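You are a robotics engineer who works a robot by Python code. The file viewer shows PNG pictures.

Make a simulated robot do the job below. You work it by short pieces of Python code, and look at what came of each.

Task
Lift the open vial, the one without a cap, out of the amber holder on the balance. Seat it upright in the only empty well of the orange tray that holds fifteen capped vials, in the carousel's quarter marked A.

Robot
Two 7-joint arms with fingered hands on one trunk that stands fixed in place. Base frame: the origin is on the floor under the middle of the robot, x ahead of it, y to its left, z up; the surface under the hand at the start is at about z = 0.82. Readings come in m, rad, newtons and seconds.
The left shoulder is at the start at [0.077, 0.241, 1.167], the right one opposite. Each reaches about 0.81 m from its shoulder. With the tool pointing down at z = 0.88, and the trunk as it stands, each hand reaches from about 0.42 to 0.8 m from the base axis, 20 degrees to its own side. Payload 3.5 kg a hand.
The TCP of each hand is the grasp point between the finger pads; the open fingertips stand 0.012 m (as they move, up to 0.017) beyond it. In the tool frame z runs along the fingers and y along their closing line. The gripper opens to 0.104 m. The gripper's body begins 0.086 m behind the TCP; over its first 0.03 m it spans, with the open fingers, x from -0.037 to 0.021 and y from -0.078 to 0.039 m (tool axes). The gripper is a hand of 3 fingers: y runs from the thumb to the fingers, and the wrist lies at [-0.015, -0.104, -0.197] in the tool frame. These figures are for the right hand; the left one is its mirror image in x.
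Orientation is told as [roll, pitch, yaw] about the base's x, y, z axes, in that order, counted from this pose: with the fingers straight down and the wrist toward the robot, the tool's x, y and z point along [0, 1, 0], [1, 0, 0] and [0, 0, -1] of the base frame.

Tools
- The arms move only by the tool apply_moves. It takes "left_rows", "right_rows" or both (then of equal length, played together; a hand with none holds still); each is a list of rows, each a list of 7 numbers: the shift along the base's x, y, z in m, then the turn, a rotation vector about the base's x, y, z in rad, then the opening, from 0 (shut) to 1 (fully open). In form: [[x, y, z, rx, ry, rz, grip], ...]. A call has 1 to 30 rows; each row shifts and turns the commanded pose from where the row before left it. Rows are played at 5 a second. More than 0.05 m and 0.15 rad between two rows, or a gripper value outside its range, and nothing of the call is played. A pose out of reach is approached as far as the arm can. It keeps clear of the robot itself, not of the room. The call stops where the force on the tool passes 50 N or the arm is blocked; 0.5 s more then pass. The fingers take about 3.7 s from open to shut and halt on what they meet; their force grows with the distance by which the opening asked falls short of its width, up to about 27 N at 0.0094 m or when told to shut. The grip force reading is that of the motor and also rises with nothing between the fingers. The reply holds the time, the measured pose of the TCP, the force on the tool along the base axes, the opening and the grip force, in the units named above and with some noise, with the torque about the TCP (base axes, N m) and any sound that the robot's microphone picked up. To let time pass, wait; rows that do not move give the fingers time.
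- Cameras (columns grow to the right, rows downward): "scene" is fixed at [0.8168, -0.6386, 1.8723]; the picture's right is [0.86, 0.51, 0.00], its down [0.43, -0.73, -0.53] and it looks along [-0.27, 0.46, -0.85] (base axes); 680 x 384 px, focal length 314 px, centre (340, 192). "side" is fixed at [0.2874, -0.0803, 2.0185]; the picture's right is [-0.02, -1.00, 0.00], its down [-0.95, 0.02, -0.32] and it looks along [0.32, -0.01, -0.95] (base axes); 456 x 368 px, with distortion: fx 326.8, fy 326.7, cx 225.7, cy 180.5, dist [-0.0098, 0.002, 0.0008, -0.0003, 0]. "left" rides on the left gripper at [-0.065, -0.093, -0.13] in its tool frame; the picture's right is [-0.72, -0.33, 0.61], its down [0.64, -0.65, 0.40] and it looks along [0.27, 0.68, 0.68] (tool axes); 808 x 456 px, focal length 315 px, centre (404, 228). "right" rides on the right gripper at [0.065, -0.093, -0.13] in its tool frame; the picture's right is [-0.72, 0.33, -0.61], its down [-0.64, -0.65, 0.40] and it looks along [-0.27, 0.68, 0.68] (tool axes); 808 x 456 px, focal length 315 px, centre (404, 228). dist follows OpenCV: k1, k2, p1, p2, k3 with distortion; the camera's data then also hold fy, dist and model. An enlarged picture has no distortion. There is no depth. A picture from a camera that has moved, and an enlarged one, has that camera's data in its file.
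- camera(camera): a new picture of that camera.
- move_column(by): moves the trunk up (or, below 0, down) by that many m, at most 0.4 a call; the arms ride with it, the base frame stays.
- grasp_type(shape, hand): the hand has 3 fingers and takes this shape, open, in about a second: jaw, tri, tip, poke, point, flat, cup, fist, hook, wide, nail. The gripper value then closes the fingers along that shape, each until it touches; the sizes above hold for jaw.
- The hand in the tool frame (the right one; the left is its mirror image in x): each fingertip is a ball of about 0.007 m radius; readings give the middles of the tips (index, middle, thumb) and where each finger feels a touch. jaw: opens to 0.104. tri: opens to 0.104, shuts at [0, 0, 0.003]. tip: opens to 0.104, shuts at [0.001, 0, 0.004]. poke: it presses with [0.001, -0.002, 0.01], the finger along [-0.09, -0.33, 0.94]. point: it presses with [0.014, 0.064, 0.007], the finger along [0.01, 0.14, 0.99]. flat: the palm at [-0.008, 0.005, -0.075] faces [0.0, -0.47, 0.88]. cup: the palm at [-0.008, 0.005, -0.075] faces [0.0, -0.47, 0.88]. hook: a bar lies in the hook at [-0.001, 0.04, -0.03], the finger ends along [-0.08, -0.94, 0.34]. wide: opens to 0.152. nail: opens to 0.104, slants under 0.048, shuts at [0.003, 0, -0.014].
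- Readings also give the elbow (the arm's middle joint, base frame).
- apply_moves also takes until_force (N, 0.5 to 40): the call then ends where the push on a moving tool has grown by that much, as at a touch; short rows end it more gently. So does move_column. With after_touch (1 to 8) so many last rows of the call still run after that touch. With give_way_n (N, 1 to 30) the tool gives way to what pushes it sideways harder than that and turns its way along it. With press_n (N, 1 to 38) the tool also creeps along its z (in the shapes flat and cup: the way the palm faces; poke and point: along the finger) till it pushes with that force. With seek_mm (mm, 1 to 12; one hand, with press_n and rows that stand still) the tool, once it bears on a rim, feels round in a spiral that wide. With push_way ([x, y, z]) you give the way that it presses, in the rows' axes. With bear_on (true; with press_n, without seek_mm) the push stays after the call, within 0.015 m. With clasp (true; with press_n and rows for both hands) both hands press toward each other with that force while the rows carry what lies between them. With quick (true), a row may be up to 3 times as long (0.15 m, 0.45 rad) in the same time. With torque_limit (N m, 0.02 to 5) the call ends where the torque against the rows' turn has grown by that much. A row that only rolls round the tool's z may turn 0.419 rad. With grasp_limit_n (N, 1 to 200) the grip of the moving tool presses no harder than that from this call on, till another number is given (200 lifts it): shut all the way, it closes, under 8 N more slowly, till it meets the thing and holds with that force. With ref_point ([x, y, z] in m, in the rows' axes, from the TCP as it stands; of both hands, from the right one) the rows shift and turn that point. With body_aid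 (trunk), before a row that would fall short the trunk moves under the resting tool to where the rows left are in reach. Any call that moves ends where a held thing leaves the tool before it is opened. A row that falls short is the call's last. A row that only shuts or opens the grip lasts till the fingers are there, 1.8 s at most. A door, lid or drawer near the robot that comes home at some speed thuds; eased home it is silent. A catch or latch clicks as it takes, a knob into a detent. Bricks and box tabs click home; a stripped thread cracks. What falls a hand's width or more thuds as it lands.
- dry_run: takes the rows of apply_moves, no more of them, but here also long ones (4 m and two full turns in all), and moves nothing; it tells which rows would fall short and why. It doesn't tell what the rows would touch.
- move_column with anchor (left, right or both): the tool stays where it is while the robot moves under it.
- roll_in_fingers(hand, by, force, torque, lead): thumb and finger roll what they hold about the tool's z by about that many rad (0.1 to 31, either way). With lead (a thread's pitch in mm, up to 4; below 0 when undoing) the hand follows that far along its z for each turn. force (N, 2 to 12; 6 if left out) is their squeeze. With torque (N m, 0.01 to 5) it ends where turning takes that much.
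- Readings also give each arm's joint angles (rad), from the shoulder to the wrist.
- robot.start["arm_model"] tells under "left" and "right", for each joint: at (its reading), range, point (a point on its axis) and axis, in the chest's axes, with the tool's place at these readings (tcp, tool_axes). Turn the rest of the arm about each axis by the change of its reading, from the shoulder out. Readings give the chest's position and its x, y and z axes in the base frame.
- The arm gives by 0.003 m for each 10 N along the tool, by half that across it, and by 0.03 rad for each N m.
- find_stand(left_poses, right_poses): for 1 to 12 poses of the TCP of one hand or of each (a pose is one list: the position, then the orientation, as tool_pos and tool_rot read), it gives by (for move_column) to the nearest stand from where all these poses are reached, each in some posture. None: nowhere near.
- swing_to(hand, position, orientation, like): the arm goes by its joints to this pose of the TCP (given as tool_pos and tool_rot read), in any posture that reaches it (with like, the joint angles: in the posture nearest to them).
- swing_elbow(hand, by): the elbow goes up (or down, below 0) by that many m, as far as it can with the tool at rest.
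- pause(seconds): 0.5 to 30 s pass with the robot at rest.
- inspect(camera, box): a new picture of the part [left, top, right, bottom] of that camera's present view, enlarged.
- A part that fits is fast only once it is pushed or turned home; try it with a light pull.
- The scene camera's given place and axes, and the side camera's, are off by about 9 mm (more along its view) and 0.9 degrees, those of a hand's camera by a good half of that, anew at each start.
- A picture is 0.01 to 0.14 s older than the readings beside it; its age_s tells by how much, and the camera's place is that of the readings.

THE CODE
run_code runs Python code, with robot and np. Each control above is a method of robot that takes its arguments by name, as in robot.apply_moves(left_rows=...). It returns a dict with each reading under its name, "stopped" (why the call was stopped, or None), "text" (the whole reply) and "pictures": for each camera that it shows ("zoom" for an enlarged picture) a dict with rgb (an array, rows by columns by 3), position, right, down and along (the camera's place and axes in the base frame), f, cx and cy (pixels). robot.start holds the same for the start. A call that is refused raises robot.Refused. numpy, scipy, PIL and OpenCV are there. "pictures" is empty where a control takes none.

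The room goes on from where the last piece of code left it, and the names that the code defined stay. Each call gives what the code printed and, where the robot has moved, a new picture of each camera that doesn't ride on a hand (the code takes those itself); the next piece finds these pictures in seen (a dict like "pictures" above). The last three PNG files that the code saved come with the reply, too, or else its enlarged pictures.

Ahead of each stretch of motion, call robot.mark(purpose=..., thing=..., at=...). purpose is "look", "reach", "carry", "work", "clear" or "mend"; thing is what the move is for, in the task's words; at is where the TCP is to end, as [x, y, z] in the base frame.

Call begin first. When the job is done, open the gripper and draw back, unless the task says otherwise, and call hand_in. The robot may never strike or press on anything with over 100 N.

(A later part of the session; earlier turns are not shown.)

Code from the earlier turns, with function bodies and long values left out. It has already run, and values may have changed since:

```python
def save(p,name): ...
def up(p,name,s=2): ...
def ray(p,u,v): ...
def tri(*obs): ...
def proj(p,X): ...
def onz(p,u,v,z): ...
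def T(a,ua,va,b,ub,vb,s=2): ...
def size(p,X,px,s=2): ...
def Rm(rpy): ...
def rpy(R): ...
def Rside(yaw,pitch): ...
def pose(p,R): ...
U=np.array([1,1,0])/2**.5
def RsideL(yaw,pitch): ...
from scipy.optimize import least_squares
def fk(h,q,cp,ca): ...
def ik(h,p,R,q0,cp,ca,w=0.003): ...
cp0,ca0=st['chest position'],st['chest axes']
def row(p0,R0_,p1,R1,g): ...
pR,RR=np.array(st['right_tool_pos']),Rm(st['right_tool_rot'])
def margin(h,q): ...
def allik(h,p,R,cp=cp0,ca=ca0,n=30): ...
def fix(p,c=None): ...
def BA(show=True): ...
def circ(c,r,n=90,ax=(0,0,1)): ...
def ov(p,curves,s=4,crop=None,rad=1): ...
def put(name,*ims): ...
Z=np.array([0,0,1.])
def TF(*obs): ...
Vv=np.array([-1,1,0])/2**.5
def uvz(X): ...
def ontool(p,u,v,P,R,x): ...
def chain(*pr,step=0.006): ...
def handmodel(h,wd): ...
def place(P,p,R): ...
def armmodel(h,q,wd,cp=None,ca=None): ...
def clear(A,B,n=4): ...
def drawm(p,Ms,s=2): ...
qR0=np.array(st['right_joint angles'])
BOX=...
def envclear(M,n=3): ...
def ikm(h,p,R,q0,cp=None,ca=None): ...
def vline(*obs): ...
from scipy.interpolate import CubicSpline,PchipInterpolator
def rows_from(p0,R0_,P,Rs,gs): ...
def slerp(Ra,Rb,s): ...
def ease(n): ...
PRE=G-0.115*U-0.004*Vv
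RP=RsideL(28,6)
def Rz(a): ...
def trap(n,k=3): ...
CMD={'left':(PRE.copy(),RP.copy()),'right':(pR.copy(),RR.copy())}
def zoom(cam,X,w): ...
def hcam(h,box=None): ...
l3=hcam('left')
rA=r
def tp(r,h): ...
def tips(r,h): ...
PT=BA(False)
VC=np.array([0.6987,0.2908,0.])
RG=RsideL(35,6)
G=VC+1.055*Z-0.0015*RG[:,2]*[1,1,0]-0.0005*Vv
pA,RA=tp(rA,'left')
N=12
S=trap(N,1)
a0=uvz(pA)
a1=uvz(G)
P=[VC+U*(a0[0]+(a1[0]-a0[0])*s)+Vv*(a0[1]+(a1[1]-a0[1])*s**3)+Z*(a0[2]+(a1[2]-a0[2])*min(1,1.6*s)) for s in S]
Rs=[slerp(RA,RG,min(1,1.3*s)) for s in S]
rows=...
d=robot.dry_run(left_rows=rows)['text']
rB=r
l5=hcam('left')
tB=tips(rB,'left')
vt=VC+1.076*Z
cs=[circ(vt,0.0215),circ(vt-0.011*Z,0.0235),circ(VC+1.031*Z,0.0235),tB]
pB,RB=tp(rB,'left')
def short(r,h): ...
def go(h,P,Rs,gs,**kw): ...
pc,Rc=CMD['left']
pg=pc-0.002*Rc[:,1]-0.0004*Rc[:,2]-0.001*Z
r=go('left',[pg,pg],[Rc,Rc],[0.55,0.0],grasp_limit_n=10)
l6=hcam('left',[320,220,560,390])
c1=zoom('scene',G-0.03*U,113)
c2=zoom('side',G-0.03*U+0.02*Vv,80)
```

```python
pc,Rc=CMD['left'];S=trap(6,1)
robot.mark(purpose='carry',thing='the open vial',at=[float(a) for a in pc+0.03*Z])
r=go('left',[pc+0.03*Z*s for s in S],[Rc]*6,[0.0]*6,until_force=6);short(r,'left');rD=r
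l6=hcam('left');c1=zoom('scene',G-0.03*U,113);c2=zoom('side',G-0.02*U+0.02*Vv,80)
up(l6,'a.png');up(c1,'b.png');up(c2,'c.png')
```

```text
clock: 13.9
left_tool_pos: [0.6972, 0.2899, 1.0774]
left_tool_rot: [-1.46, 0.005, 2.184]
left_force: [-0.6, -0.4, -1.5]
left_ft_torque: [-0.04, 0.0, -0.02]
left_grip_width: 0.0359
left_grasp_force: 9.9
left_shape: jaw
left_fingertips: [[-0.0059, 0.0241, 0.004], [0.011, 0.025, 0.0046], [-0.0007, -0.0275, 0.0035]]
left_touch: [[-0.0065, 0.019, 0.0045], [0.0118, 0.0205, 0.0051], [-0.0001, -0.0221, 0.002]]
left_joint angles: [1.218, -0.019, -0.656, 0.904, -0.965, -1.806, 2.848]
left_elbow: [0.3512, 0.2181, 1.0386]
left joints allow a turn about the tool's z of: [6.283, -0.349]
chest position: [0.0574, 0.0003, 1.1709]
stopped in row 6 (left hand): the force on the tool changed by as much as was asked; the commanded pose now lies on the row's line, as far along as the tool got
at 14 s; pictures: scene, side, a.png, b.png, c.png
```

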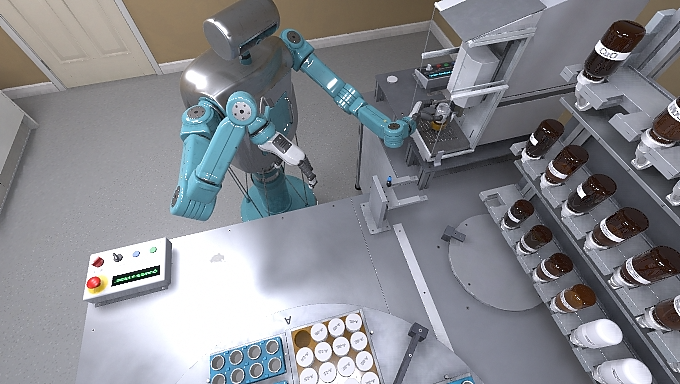

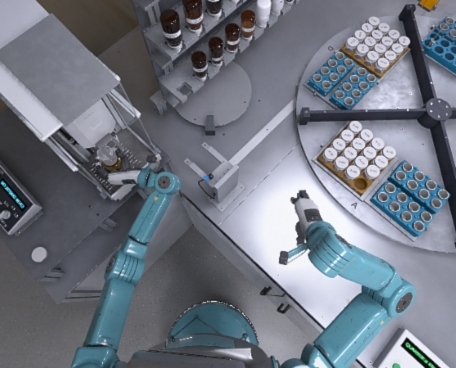

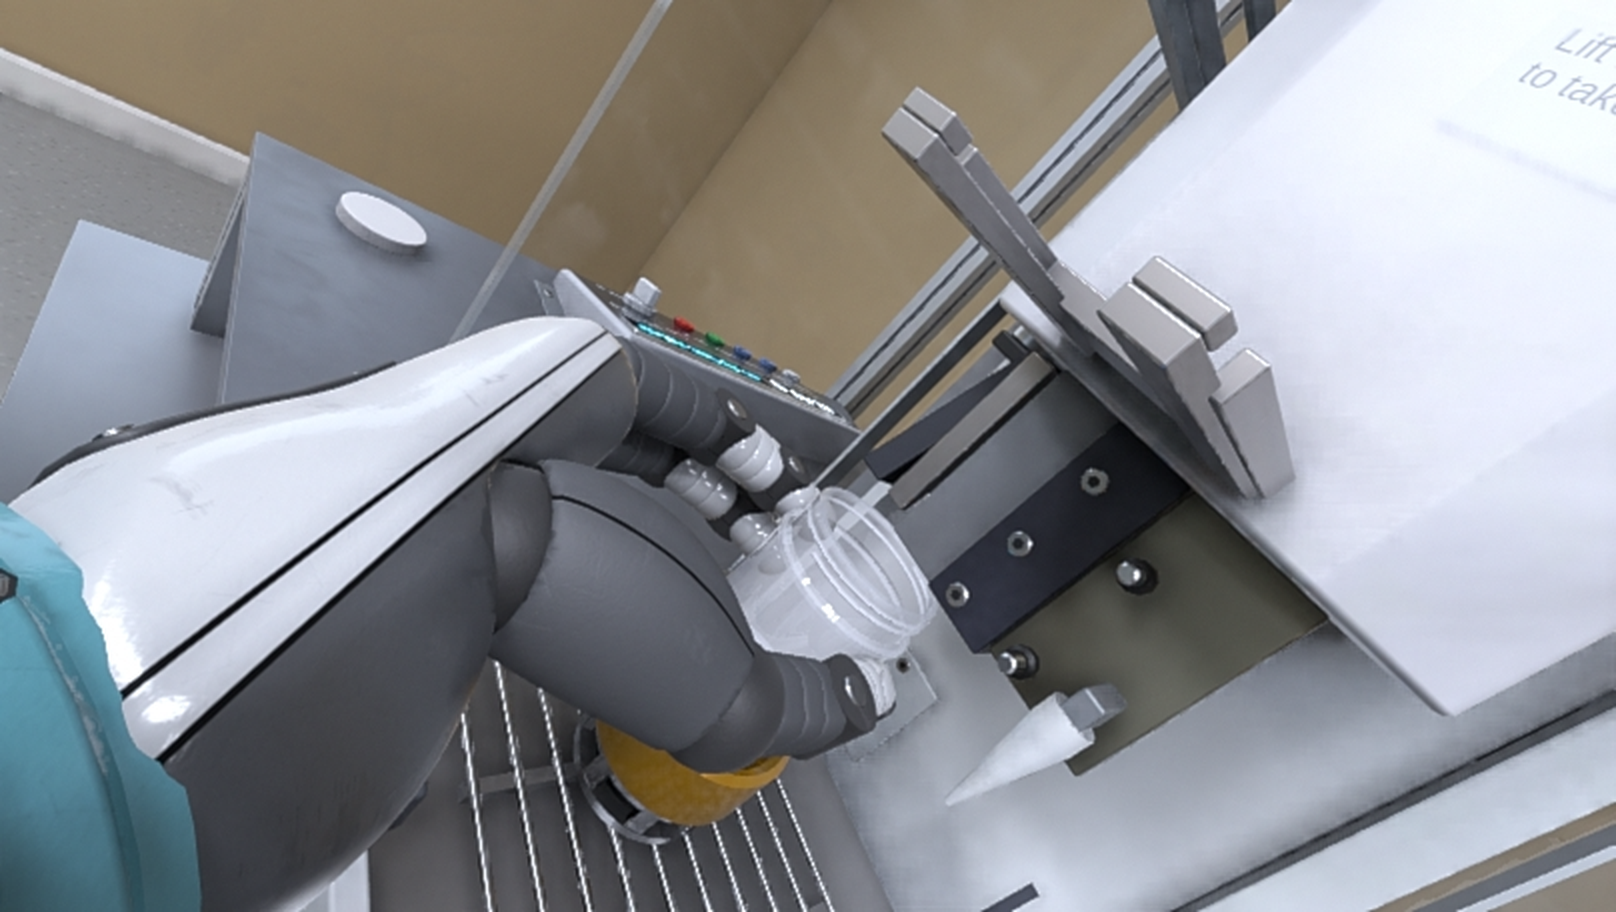

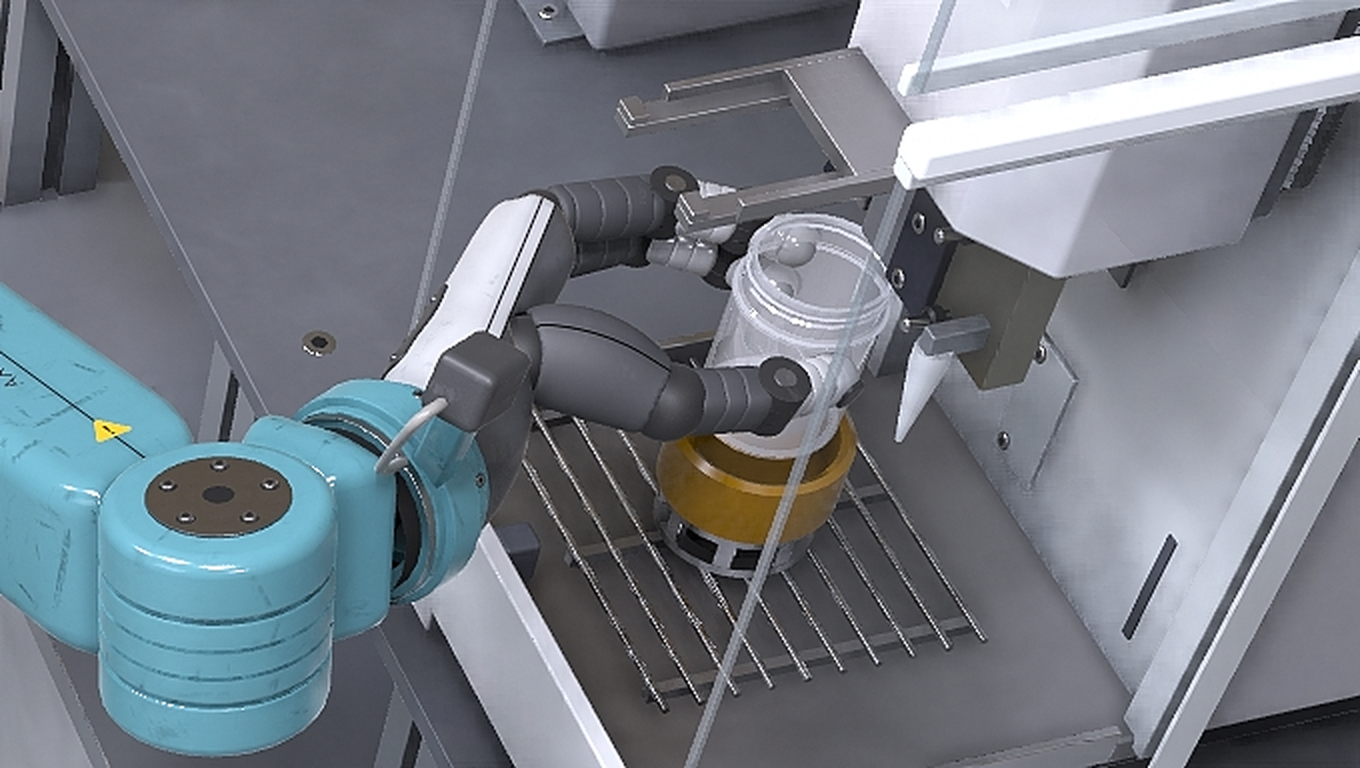

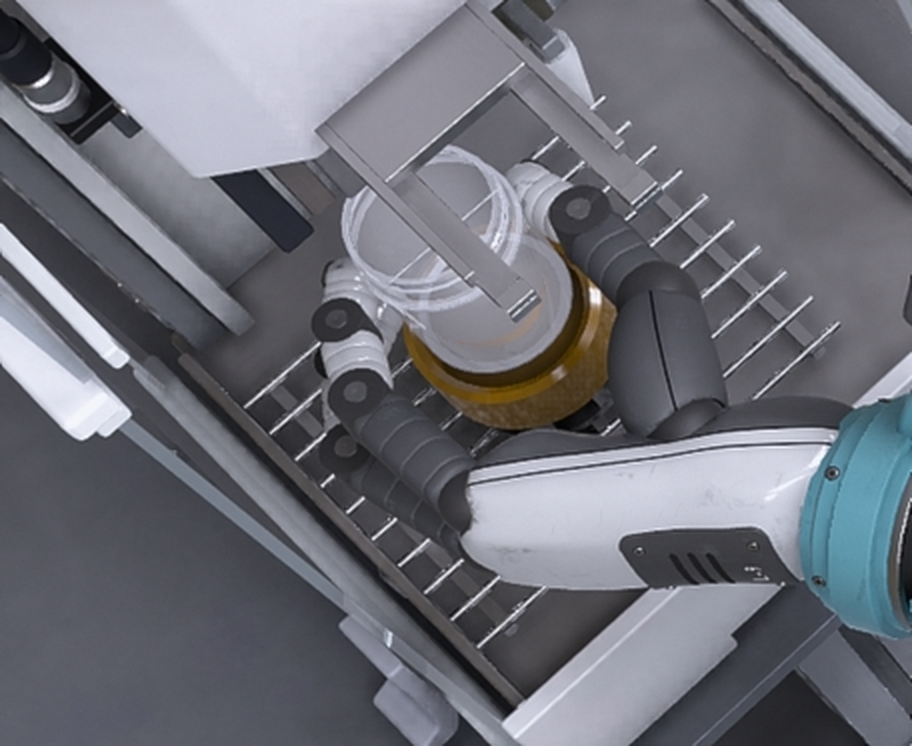

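```python
l7=l6
for n,o in {'screw low':[(l3,1110,534),(l5,1025,546),(l7,957,594),(c1,898,277)],'screw mid':[(l3,1154,498),(l5,1096,489),(l7,1019,543),(c1,919,222)],
   'corner R':[(l3,1122,569),(l5,1046,607),(l7,974,654),(c1,922,322)],'corner L':[(l3,1083,532),(l5,993,537),(l7,929,585),(c1,893,287)],'pin':[(l5,1093,612),(l7,1010,662),(c1,907,325)]}.items():
    X,e=TF(*o);print(n,X,uvz(X),e)
l8=hcam('left',[320,220,560,440])
pD,RD=tp(rD,'left')
cs=[circ(VC+1.100*Z,0.0215),circ(VC+1.089*Z,0.0235),circ(VC+1.038*Z,0.023),circ(PT['htop'],0.029)]
put('a.png',ov(l8,cs,s=2));put('b.png',ov(c1,cs,crop=(vt-0.02*Z,400)),ov(c2,cs,crop=(vt-0.02*Z,400)))
```

```text
screw low [0.7227 0.2861 1.1038] [ 0.0136 -0.0203  1.1038] [0.0008, 0.0014, 0.0008, 0.0008]
screw mid [0.7229 0.2864 1.1246] [ 0.014  -0.0202  1.1246] [0.0011, 0.0013, 0.0008, 0.0007]
corner R [0.7342 0.2791 1.0976] [ 0.0168 -0.0334  1.0976] [0.0013, 0.0011, 0.001, 0.0005]
corner L [0.7203 0.2937 1.0966] [ 0.0173 -0.0132  1.0966] [0.0008, 0.0006, 0.001, 0.002]
pin [0.7319 0.2636 1.1079] [ 0.0042 -0.0427  1.1079] [0.001, 0.0008, 0.0006]
at 14 s; pictures: a.png, b.png
```

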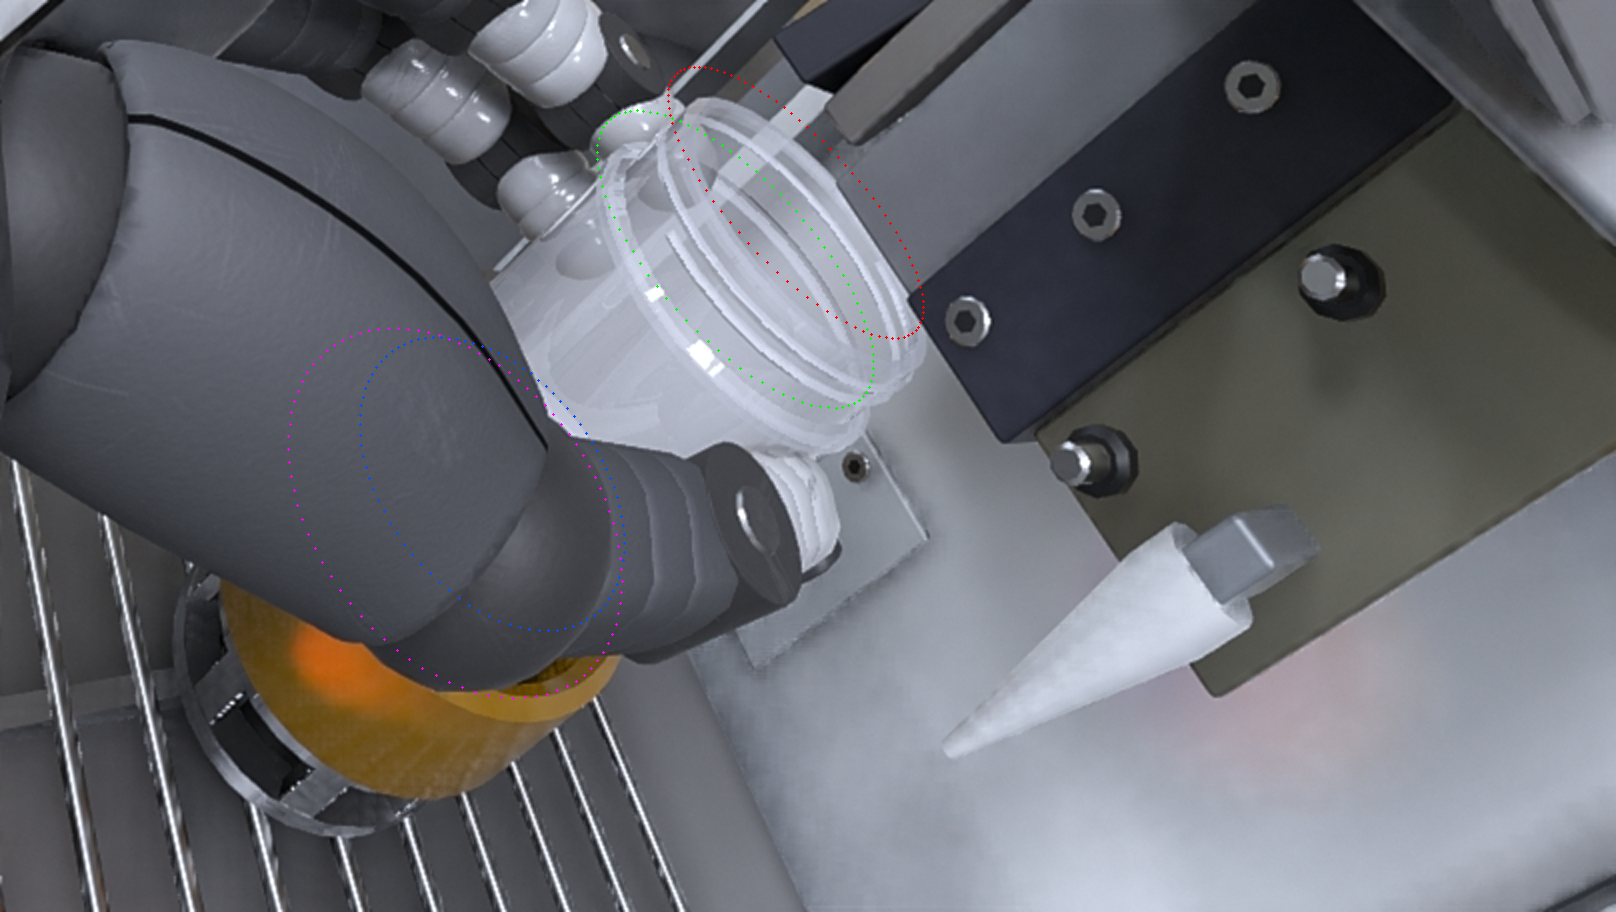

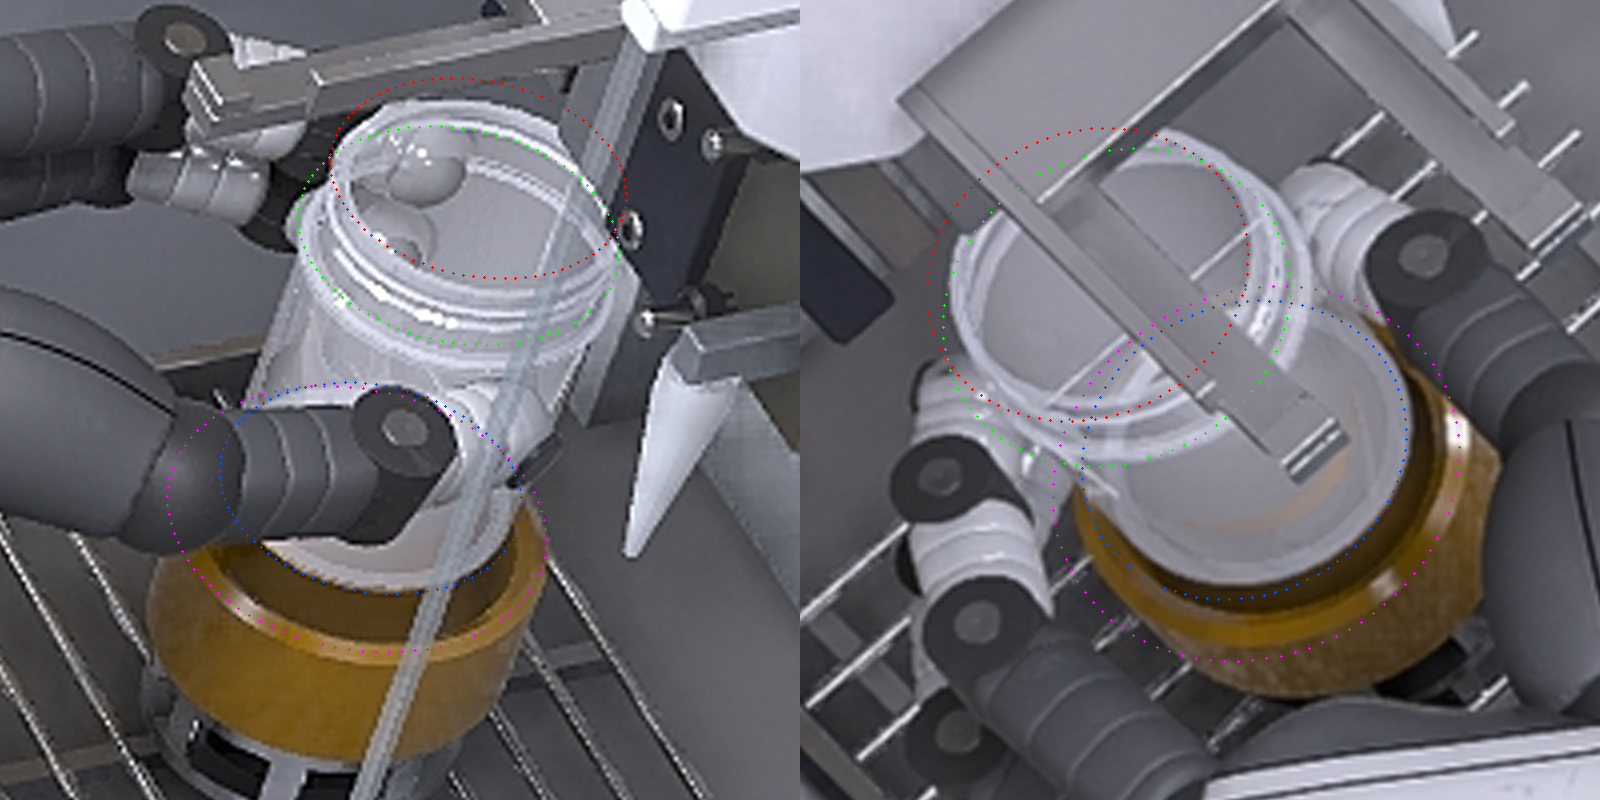

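```python
print(CMD['left'][0],rpy(CMD['left'][1]))
pD,RD=tp(rD,'left');Wl=PT['well'].copy()
for H,yl,thR in (([0.52,-0.15,1.08],-55,72),([0.52,-0.15,1.08],-70,72),([0.5,-0.18,1.04],-60,72),([0.52,-0.12,1.10],-65,72)):
    H=np.array(H);RHL=RsideL(yl,6);RHR=Rside(yl+82,thR);RW=Rside(0,thR)
    PL_=[pD-0.06*U,pD-0.13*U-0.01*Vv,np.array([0.55,0.05,1.08]),H-0.022*Z]+[H-0.022*Z]*2+[H-0.022*Z-0.1*RHL[:,2]]*4
    RL_=[RsideL(32,6),RsideL(22,6),RsideL(-25,6)]+[RHL]*7
    wait=H+[-0.02,-0.11,0.08]
    PR_=[pR,pR,(pR+wait)/2,wait,H+0.04*Z,H-0.013*Z,H-0.013*Z,H+0.02*Z,Wl+0.09*Z,Wl+0.02*Z]
    RR_=[RR,RR,slerp(RR,RHR,0.5)]+[RHR]*5+[RW]*2
    d=robot.dry_run(left_rows=rows_from(pD,RD,PL_,RL_,[0]*10),right_rows=rows_from(pR,RR,PR_,RR_,[0.6]*10));print(H,yl,d['text'])
```

```text
[0.6972 0.2899 1.0774] [-1.46   0.005  2.184]
[ 0.52 -0.15  1.08] -55 every row is in reach
left fingertips at the last pose, as now bent (base frame): [[0.486, -0.058, 1.074], [0.486, -0.056, 1.057], [0.444, -0.086, 1.068]]
right fingertips at the last pose, as now bent (base frame): [[0.65, -0.636, 0.899], [0.635, -0.637, 0.893], [0.645, -0.519, 0.899]]
[ 0.52 -0.15  1.08] -70 every row is in reach
left fingertips at the last pose, as now bent (base frame): [[0.511, -0.052, 1.074], [0.511, -0.05, 1.057], [0.463, -0.068, 1.068]]
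right fingertips at the last pose, as now bent (base frame): [[0.65, -0.636, 0.899], [0.635, -0.637, 0.893], [0.645, -0.519, 0.899]]
[ 0.5  -0.18  1.04] -60 every row is in reach
left fingertips at the last pose, as now bent (base frame): [[0.474, -0.085, 1.034], [0.474, -0.084, 1.017], [0.429, -0.11, 1.028]]
right fingertips at the last pose, as now bent (base frame): [[0.65, -0.636, 0.899], [0.635, -0.637, 0.893], [0.645, -0.519, 0.899]]
[ 0.52 -0.12  1.1 ] -65 every row is in reach
left fingertips at the last pose, as now bent (base frame): [[0.503, -0.024, 1.094], [0.503, -0.022, 1.077], [0.456, -0.044, 1.088]]
right fingertips at the last pose, as now bent (base frame): [[0.65, -0.636, 0.899], [0.635, -0.637, 0.893], [0.645, -0.519, 0.899]]
at 14 s; pictures: scene, side
```

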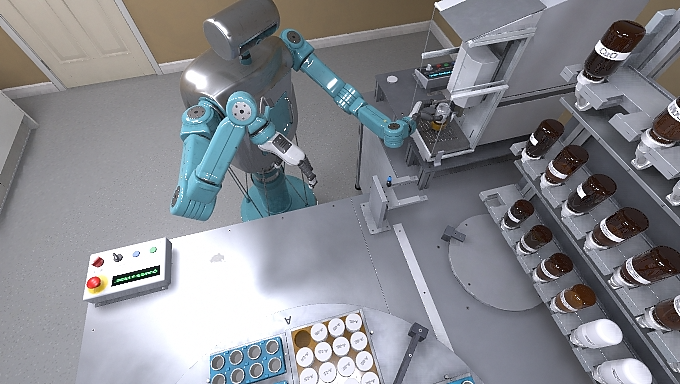

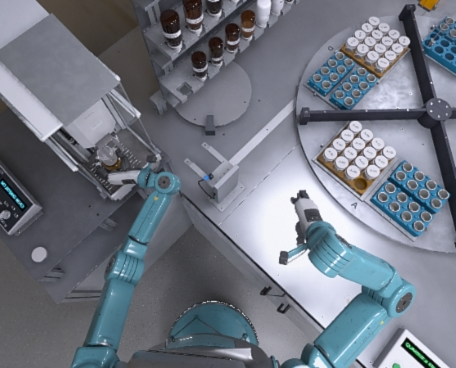

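```python
def croppts(p,X,k,pts,s=4,dx=0):
    u,v=(proj(fix(p),X)*s).astype(int);return (np.array(pts,float)+[u-k-dx,v-k])/s
def cdist(p,c,r,ax,pts):
    uv=proj(fix(p),circ(c,r,360,ax));a=uv;b=np.roll(uv,-1,0);out=[]
    for q in pts:
        i=np.argmin(np.linalg.norm((a+b)/2-q,axis=1));t=b[i]-a[i];t/=np.linalg.norm(t);out.append(t[0]*(q-a[i])[1]-t[1]*(q-a[i])[0])
    return np.array(out)*size(p,c,1,1)
def fitc(obs,c0,r,ax=(0,0,1),freer=False):
    s=least_squares(lambda x:np.concatenate([cdist(p,x[:3],x[3] if freer else r,ax,q) for p,q in obs])*1000,np.r_[c0,r],diff_step=None,x_scale=0.001)
    return s.x,np.abs(s.fun).max().round(2)
Xc=vt-0.02*Z
bot=[(c1,croppts(c1,Xc,400,[(262,541),(300,572),(350,588),(400,590),(450,581),(500,545),(515,505)])),(c2,croppts(c2,Xc,400,[(1125,515),(1170,565),(1240,584),(1310,570),(1375,520),(1408,440),(1395,370),(1350,320)],dx=800))]
hol=[(c1,croppts(c1,Xc,400,[(175,565),(230,620),(300,650),(370,662),(470,642),(530,595)])),(c2,croppts(c2,Xc,400,[(1076,500),(1110,590),(1170,635),(1240,647),(1320,632),(1400,585),(1460,490),(1468,420)],dx=800))]
top=[(c1,croppts(c1,Xc,400,[(331,170),(355,120),(440,100),(520,118),(622,240),(595,285),(500,303),(410,278),(350,228)])),(c2,croppts(c2,Xc,400,[(950,290),(975,360),(1040,415),(1100,421),(1170,402),(1268,260),(1240,175),(1170,130)],dx=800))]
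print('bottom',fitc(bot,VC+1.038*Z,0.0228,freer=True));print('holder',fitc(hol,PT['htop'],0.029,freer=True));print('top',fitc(top,VC+1.098*Z,0.0215,freer=True))
```

```text
bottom (array([0.6991, 0.2882, 1.0396, 0.0215]), np.float64(0.49))
holder (array([0.699 , 0.2896, 1.0295, 0.028 ]), np.float64(1.79))
top (array([0.6999, 0.2888, 1.0978, 0.0216]), np.float64(1.32))
at 14 s; pictures: none, as the robot has not moved
```

```python
H=np.array([0.51,-0.15,1.09]);yl=-60;thR=72
RHL=RsideL(yl,6);RHR=Rside(yl+82,thR);pHL=H-0.022*Z
tk=[0,2,6,10,14,19,24,27,28]
Pk=[pD,pD-0.012*U-0.0005*Z,pD-0.06*U-0.003*Vv+0.001*Z,pD-0.125*U-0.012*Vv+0.002*Z,[0.568,0.125,1.08],[0.528,0.0,1.078],[0.511,-0.115,1.071],pHL+[0,0.004,0],pHL]
yk=[35,35,32,21,3,-26,-52,-59,-60]
tt=np.arange(1,29)
PL_=list(PchipInterpolator(tk,np.array(Pk))(tt));RL_=[RsideL(y,6.3-0.3*t/28) for y,t in zip(PchipInterpolator(tk,yk)(tt),tt)]
wait=H+[-0.012,-0.075,0.065]
S=np.r_[np.zeros(10),trap(18)]
PR_=[pR+(wait-pR)*s for s in S];RR_=[slerp(RR,RHR,s) for s in S];gR=[1-0.40*min(1,1.3*s) for s in S]
Lr=rows_from(pD,RD,PL_+[pHL]*2,RL_+[RHL]*2,[0]*30);Rr=rows_from(pR,RR,PR_+[H+0.03*Z,H-0.013*Z],RR_+[RHR]*2,gR+[0.6]*2)
print(np.linalg.norm(np.array(Lr)[:28,:3],axis=1).round(3),np.linalg.norm(np.array(Lr)[:28,3:6],axis=1).max(),np.linalg.norm(np.array(Rr)[:28,3:6],axis=1).max())
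ql=np.array(rD['left_joint angles']);qr=qR0.copy();we=[];ws=[]
for i in range(28):
    ql,_=ik('left',PL_[i],RL_[i],ql,cp0,ca0);qr,_=ik('right',PR_[i],RR_[i],qr,cp0,ca0)
    A=armmodel('left',ql,0.04);A['vial']=np.array([[*(PL_[i]-0.02*Z),0.03],[*PL_[i],0.03]]);B=armmodel('right',qr,0.104*gR[i])
    we.append(envclear({k:v for k,v in A.items() if k!='vial' or i>5},1)[0]);ws.append(clear(A,B,1)[0])
print(we[::2]);print(min(ws))
d=robot.dry_run(left_rows=Lr,right_rows=Rr)['text'];print(d)
assert d.startswith('every row') and min(we)[0]>0.005 and min(ws)[0]>0.02
robot.mark(purpose='carry',thing='the open vial, to pass it to the right hand',at=[float(a) for a in pHL])
r=robot.apply_moves(left_rows=Lr[:28],right_rows=Rr[:28]);print(r['text']);rE=r
CMD['left']=(pHL,RHL);CMD['right']=(wait,RHR)
c1=zoom('scene',H,113);c2=zoom('side',H,80);r2=hcam('right')
up(c1,'a.png');up(c2,'b.png');up(r2,'c.png')
```

```text
[0.005 0.007 0.009 0.012 0.013 0.014 0.015 0.016 0.017 0.018 0.019 0.021 0.022 0.022 0.024 0.027 0.028 0.027 0.026 0.026 0.026 0.025 0.022 0.017 0.013 0.011
 0.007 0.004] 0.10571957298410324 0.08162653638409484
[(0.0123, 'middle', 'glassL'), (0.0126, 'middle', 'glassL'), (0.0134, 'middle', 'glassL'), (0.0182, 'middle', 'glassL'), (0.0265, 'vial', 'front'), (0.0461, 'vial', 'front'), (0.0799, 'vial', 'front'), (0.088, 'vial', 'stand2'), (0.0665, 'vial', 'stand2'), (0.0483, 'vial', 'stand2'), (0.0514, 'vial', 'stand'), (0.0607, 'middle', 'stand'), (0.061, 'middle', 'stand'), (0.063, 'middle', 'stand')]
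(0.0592, 'vial', 'thumb')
every row is in reach
left fingertips at the last pose, as now bent (base frame): [[0.534, -0.142, 1.074], [0.534, -0.14, 1.057], [0.489, -0.166, 1.068]]
right fingertips at the last pose, as now bent (base frame): [[0.538, -0.201, 1.075], [0.523, -0.208, 1.069], [0.488, -0.095, 1.075]]
clock: 20.0
left_tool_pos: [0.5116, -0.1498, 1.0673]
left_tool_rot: [-1.467, -0.003, 0.525]
left_force: [-0.3, 0.3, -0.3]
left_ft_torque: [-0.03, -0.04, -0.02]
left_grip_width: 0.0365
left_grasp_force: 10.8
left_shape: jaw
left_fingertips: [[-0.0059, 0.0241, 0.004], [0.0103, 0.0249, 0.0045], [0.0, -0.0282, 0.0028]]
left_touch: [[-0.006, 0.0191, 0.0047], [0.0099, 0.0203, 0.0049], [0.0005, -0.0216, 0.0011]]
left_joint angles: [0.824, -0.021, -1.101, 1.93, -0.485, -1.192, 2.398]
left_elbow: [0.271, 0.2061, 0.9402]
right_tool_pos: [0.4975, -0.2245, 1.1545]
right_tool_rot: [0.31, 0.0, -1.187]
right_force: [0.0, 0.3, 0.4]
right_ft_torque: [-0.01, -0.01, 0.02]
right_grip_width: 0.0645
right_grasp_force: 0.1
right_shape: jaw
right_fingertips: [[0.0059, 0.0384, 0.0039], [-0.011, 0.0381, 0.0039], [-0.0002, -0.0397, 0.0029]]
right_joint angles: [2.515, 0.667, -1.915, 1.981, -1.606, 1.787, -0.716]
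right_elbow: [0.2642, -0.4068, 1.3376]
left joints allow a turn about the tool's z of: [6.283, -0.698]
right joints allow a turn about the tool's z of: [4.189, -1.92]
trunk travel left (down, up): [-0.264, 0.49]
chest position: [0.0576, 0.0002, 1.17]
chest axes: [[0.9874, 0.0, -0.1585], [0.0, 1.0, 0.0001], [0.1585, -0.0001, 0.9874]]
at 20 s; pictures: scene, side, a.png, b.png, c.png
```

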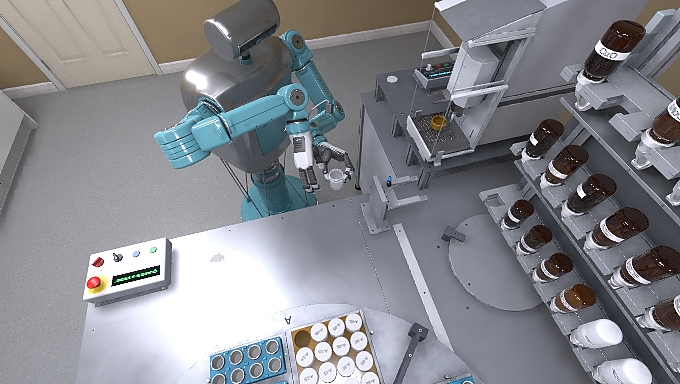

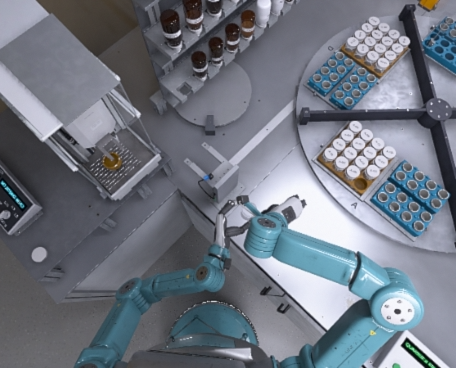

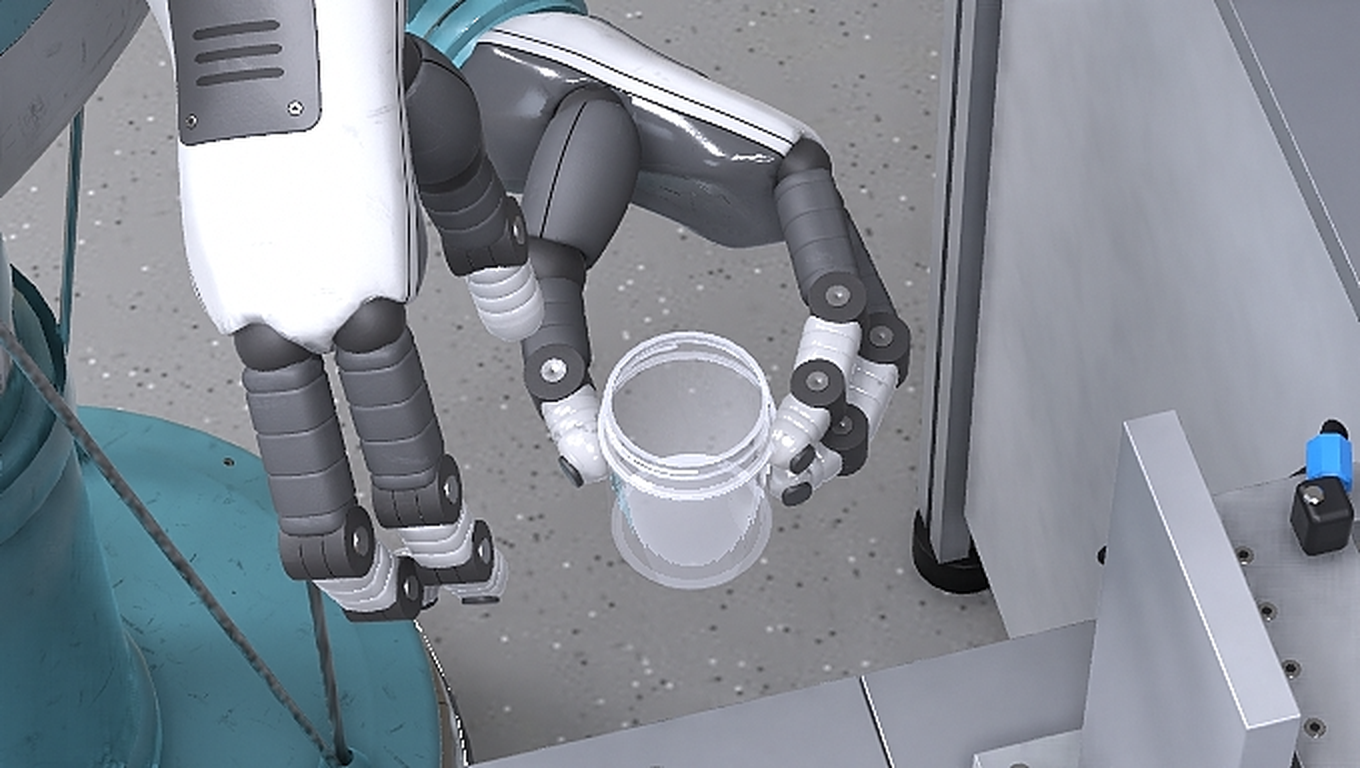

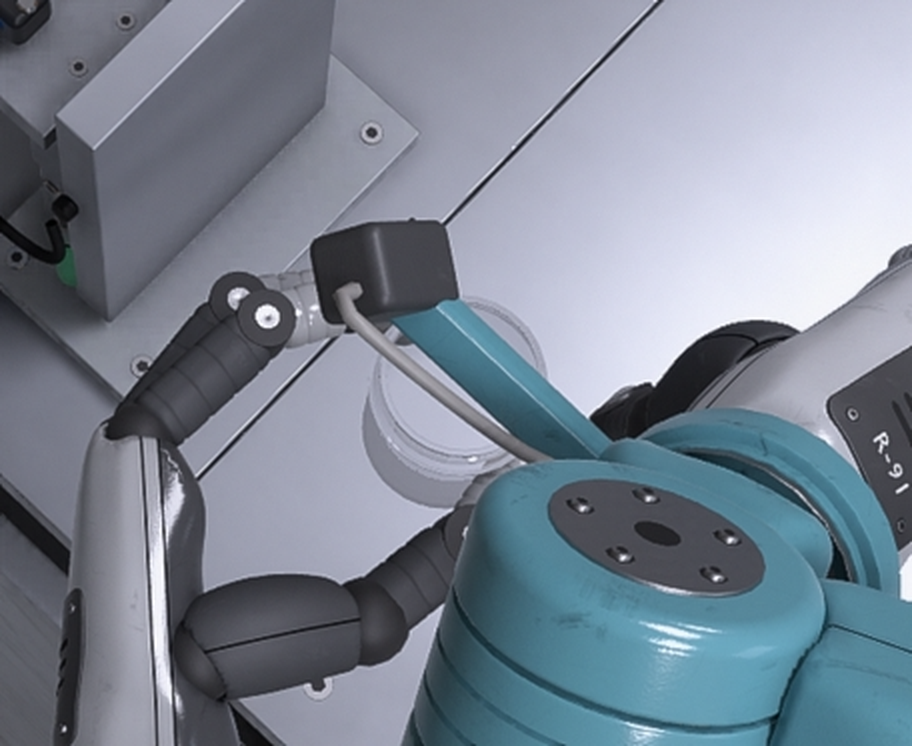

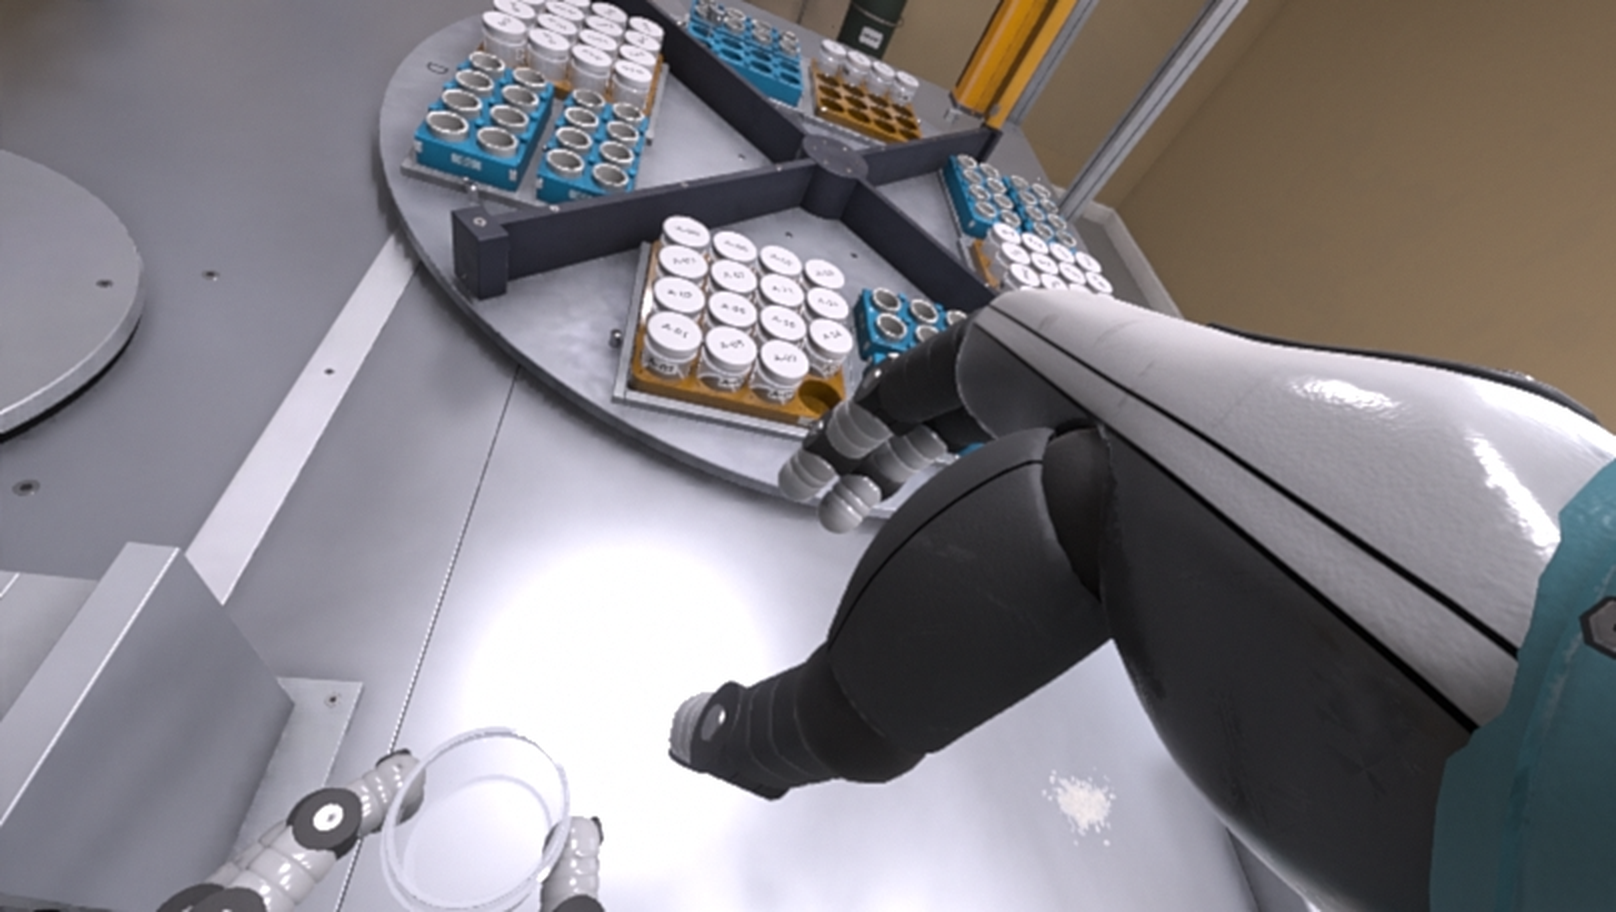

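```python
tL=tips(rE,'left');tR=tips(rE,'right')
print(proj(fix(c1),tL)*2,proj(fix(c1),tR)*2,proj(fix(r2),tR)*2,proj(fix(r2),tL)*2)
print(proj(fix(r2),np.array([PT[k] for k in('BR','ts2','A01','A05','A09','A14','pin','stop2')]))*2)
r3=hcam('right',[150,335,360,455]);l9=hcam('left',[320,220,560,390]);r4=hcam('right',[285,130,475,237])
up(r3,'a.png');up(l9,'b.png');up(r4,'c.png');cE1,cE2=c1,c2
```

```text
[[785.1319 447.8034]
 [788.2173 479.6686]
 [585.6504 456.9652]] [[474.595  574.9649]
 [407.7867 578.6268]
 [506.4352 306.7044]] [[814.199  486.6493]
 [852.8878 521.2051]
 [727.1816 744.9364]] [[412.1376 790.8266]
 [411.5463 805.2227]
 [586.9041 855.0774]]
[[337.4846 705.7106]
 [ 28.784  492.7443]
 [677.8644 336.7746]
 [734.0213 350.8602]
 [787.0697 364.0548]
 [833.1422 340.7051]
 [618.6321 336.5174]
 [186.2377 559.0677]]
at 20 s; pictures: a.png, b.png, c.png
```

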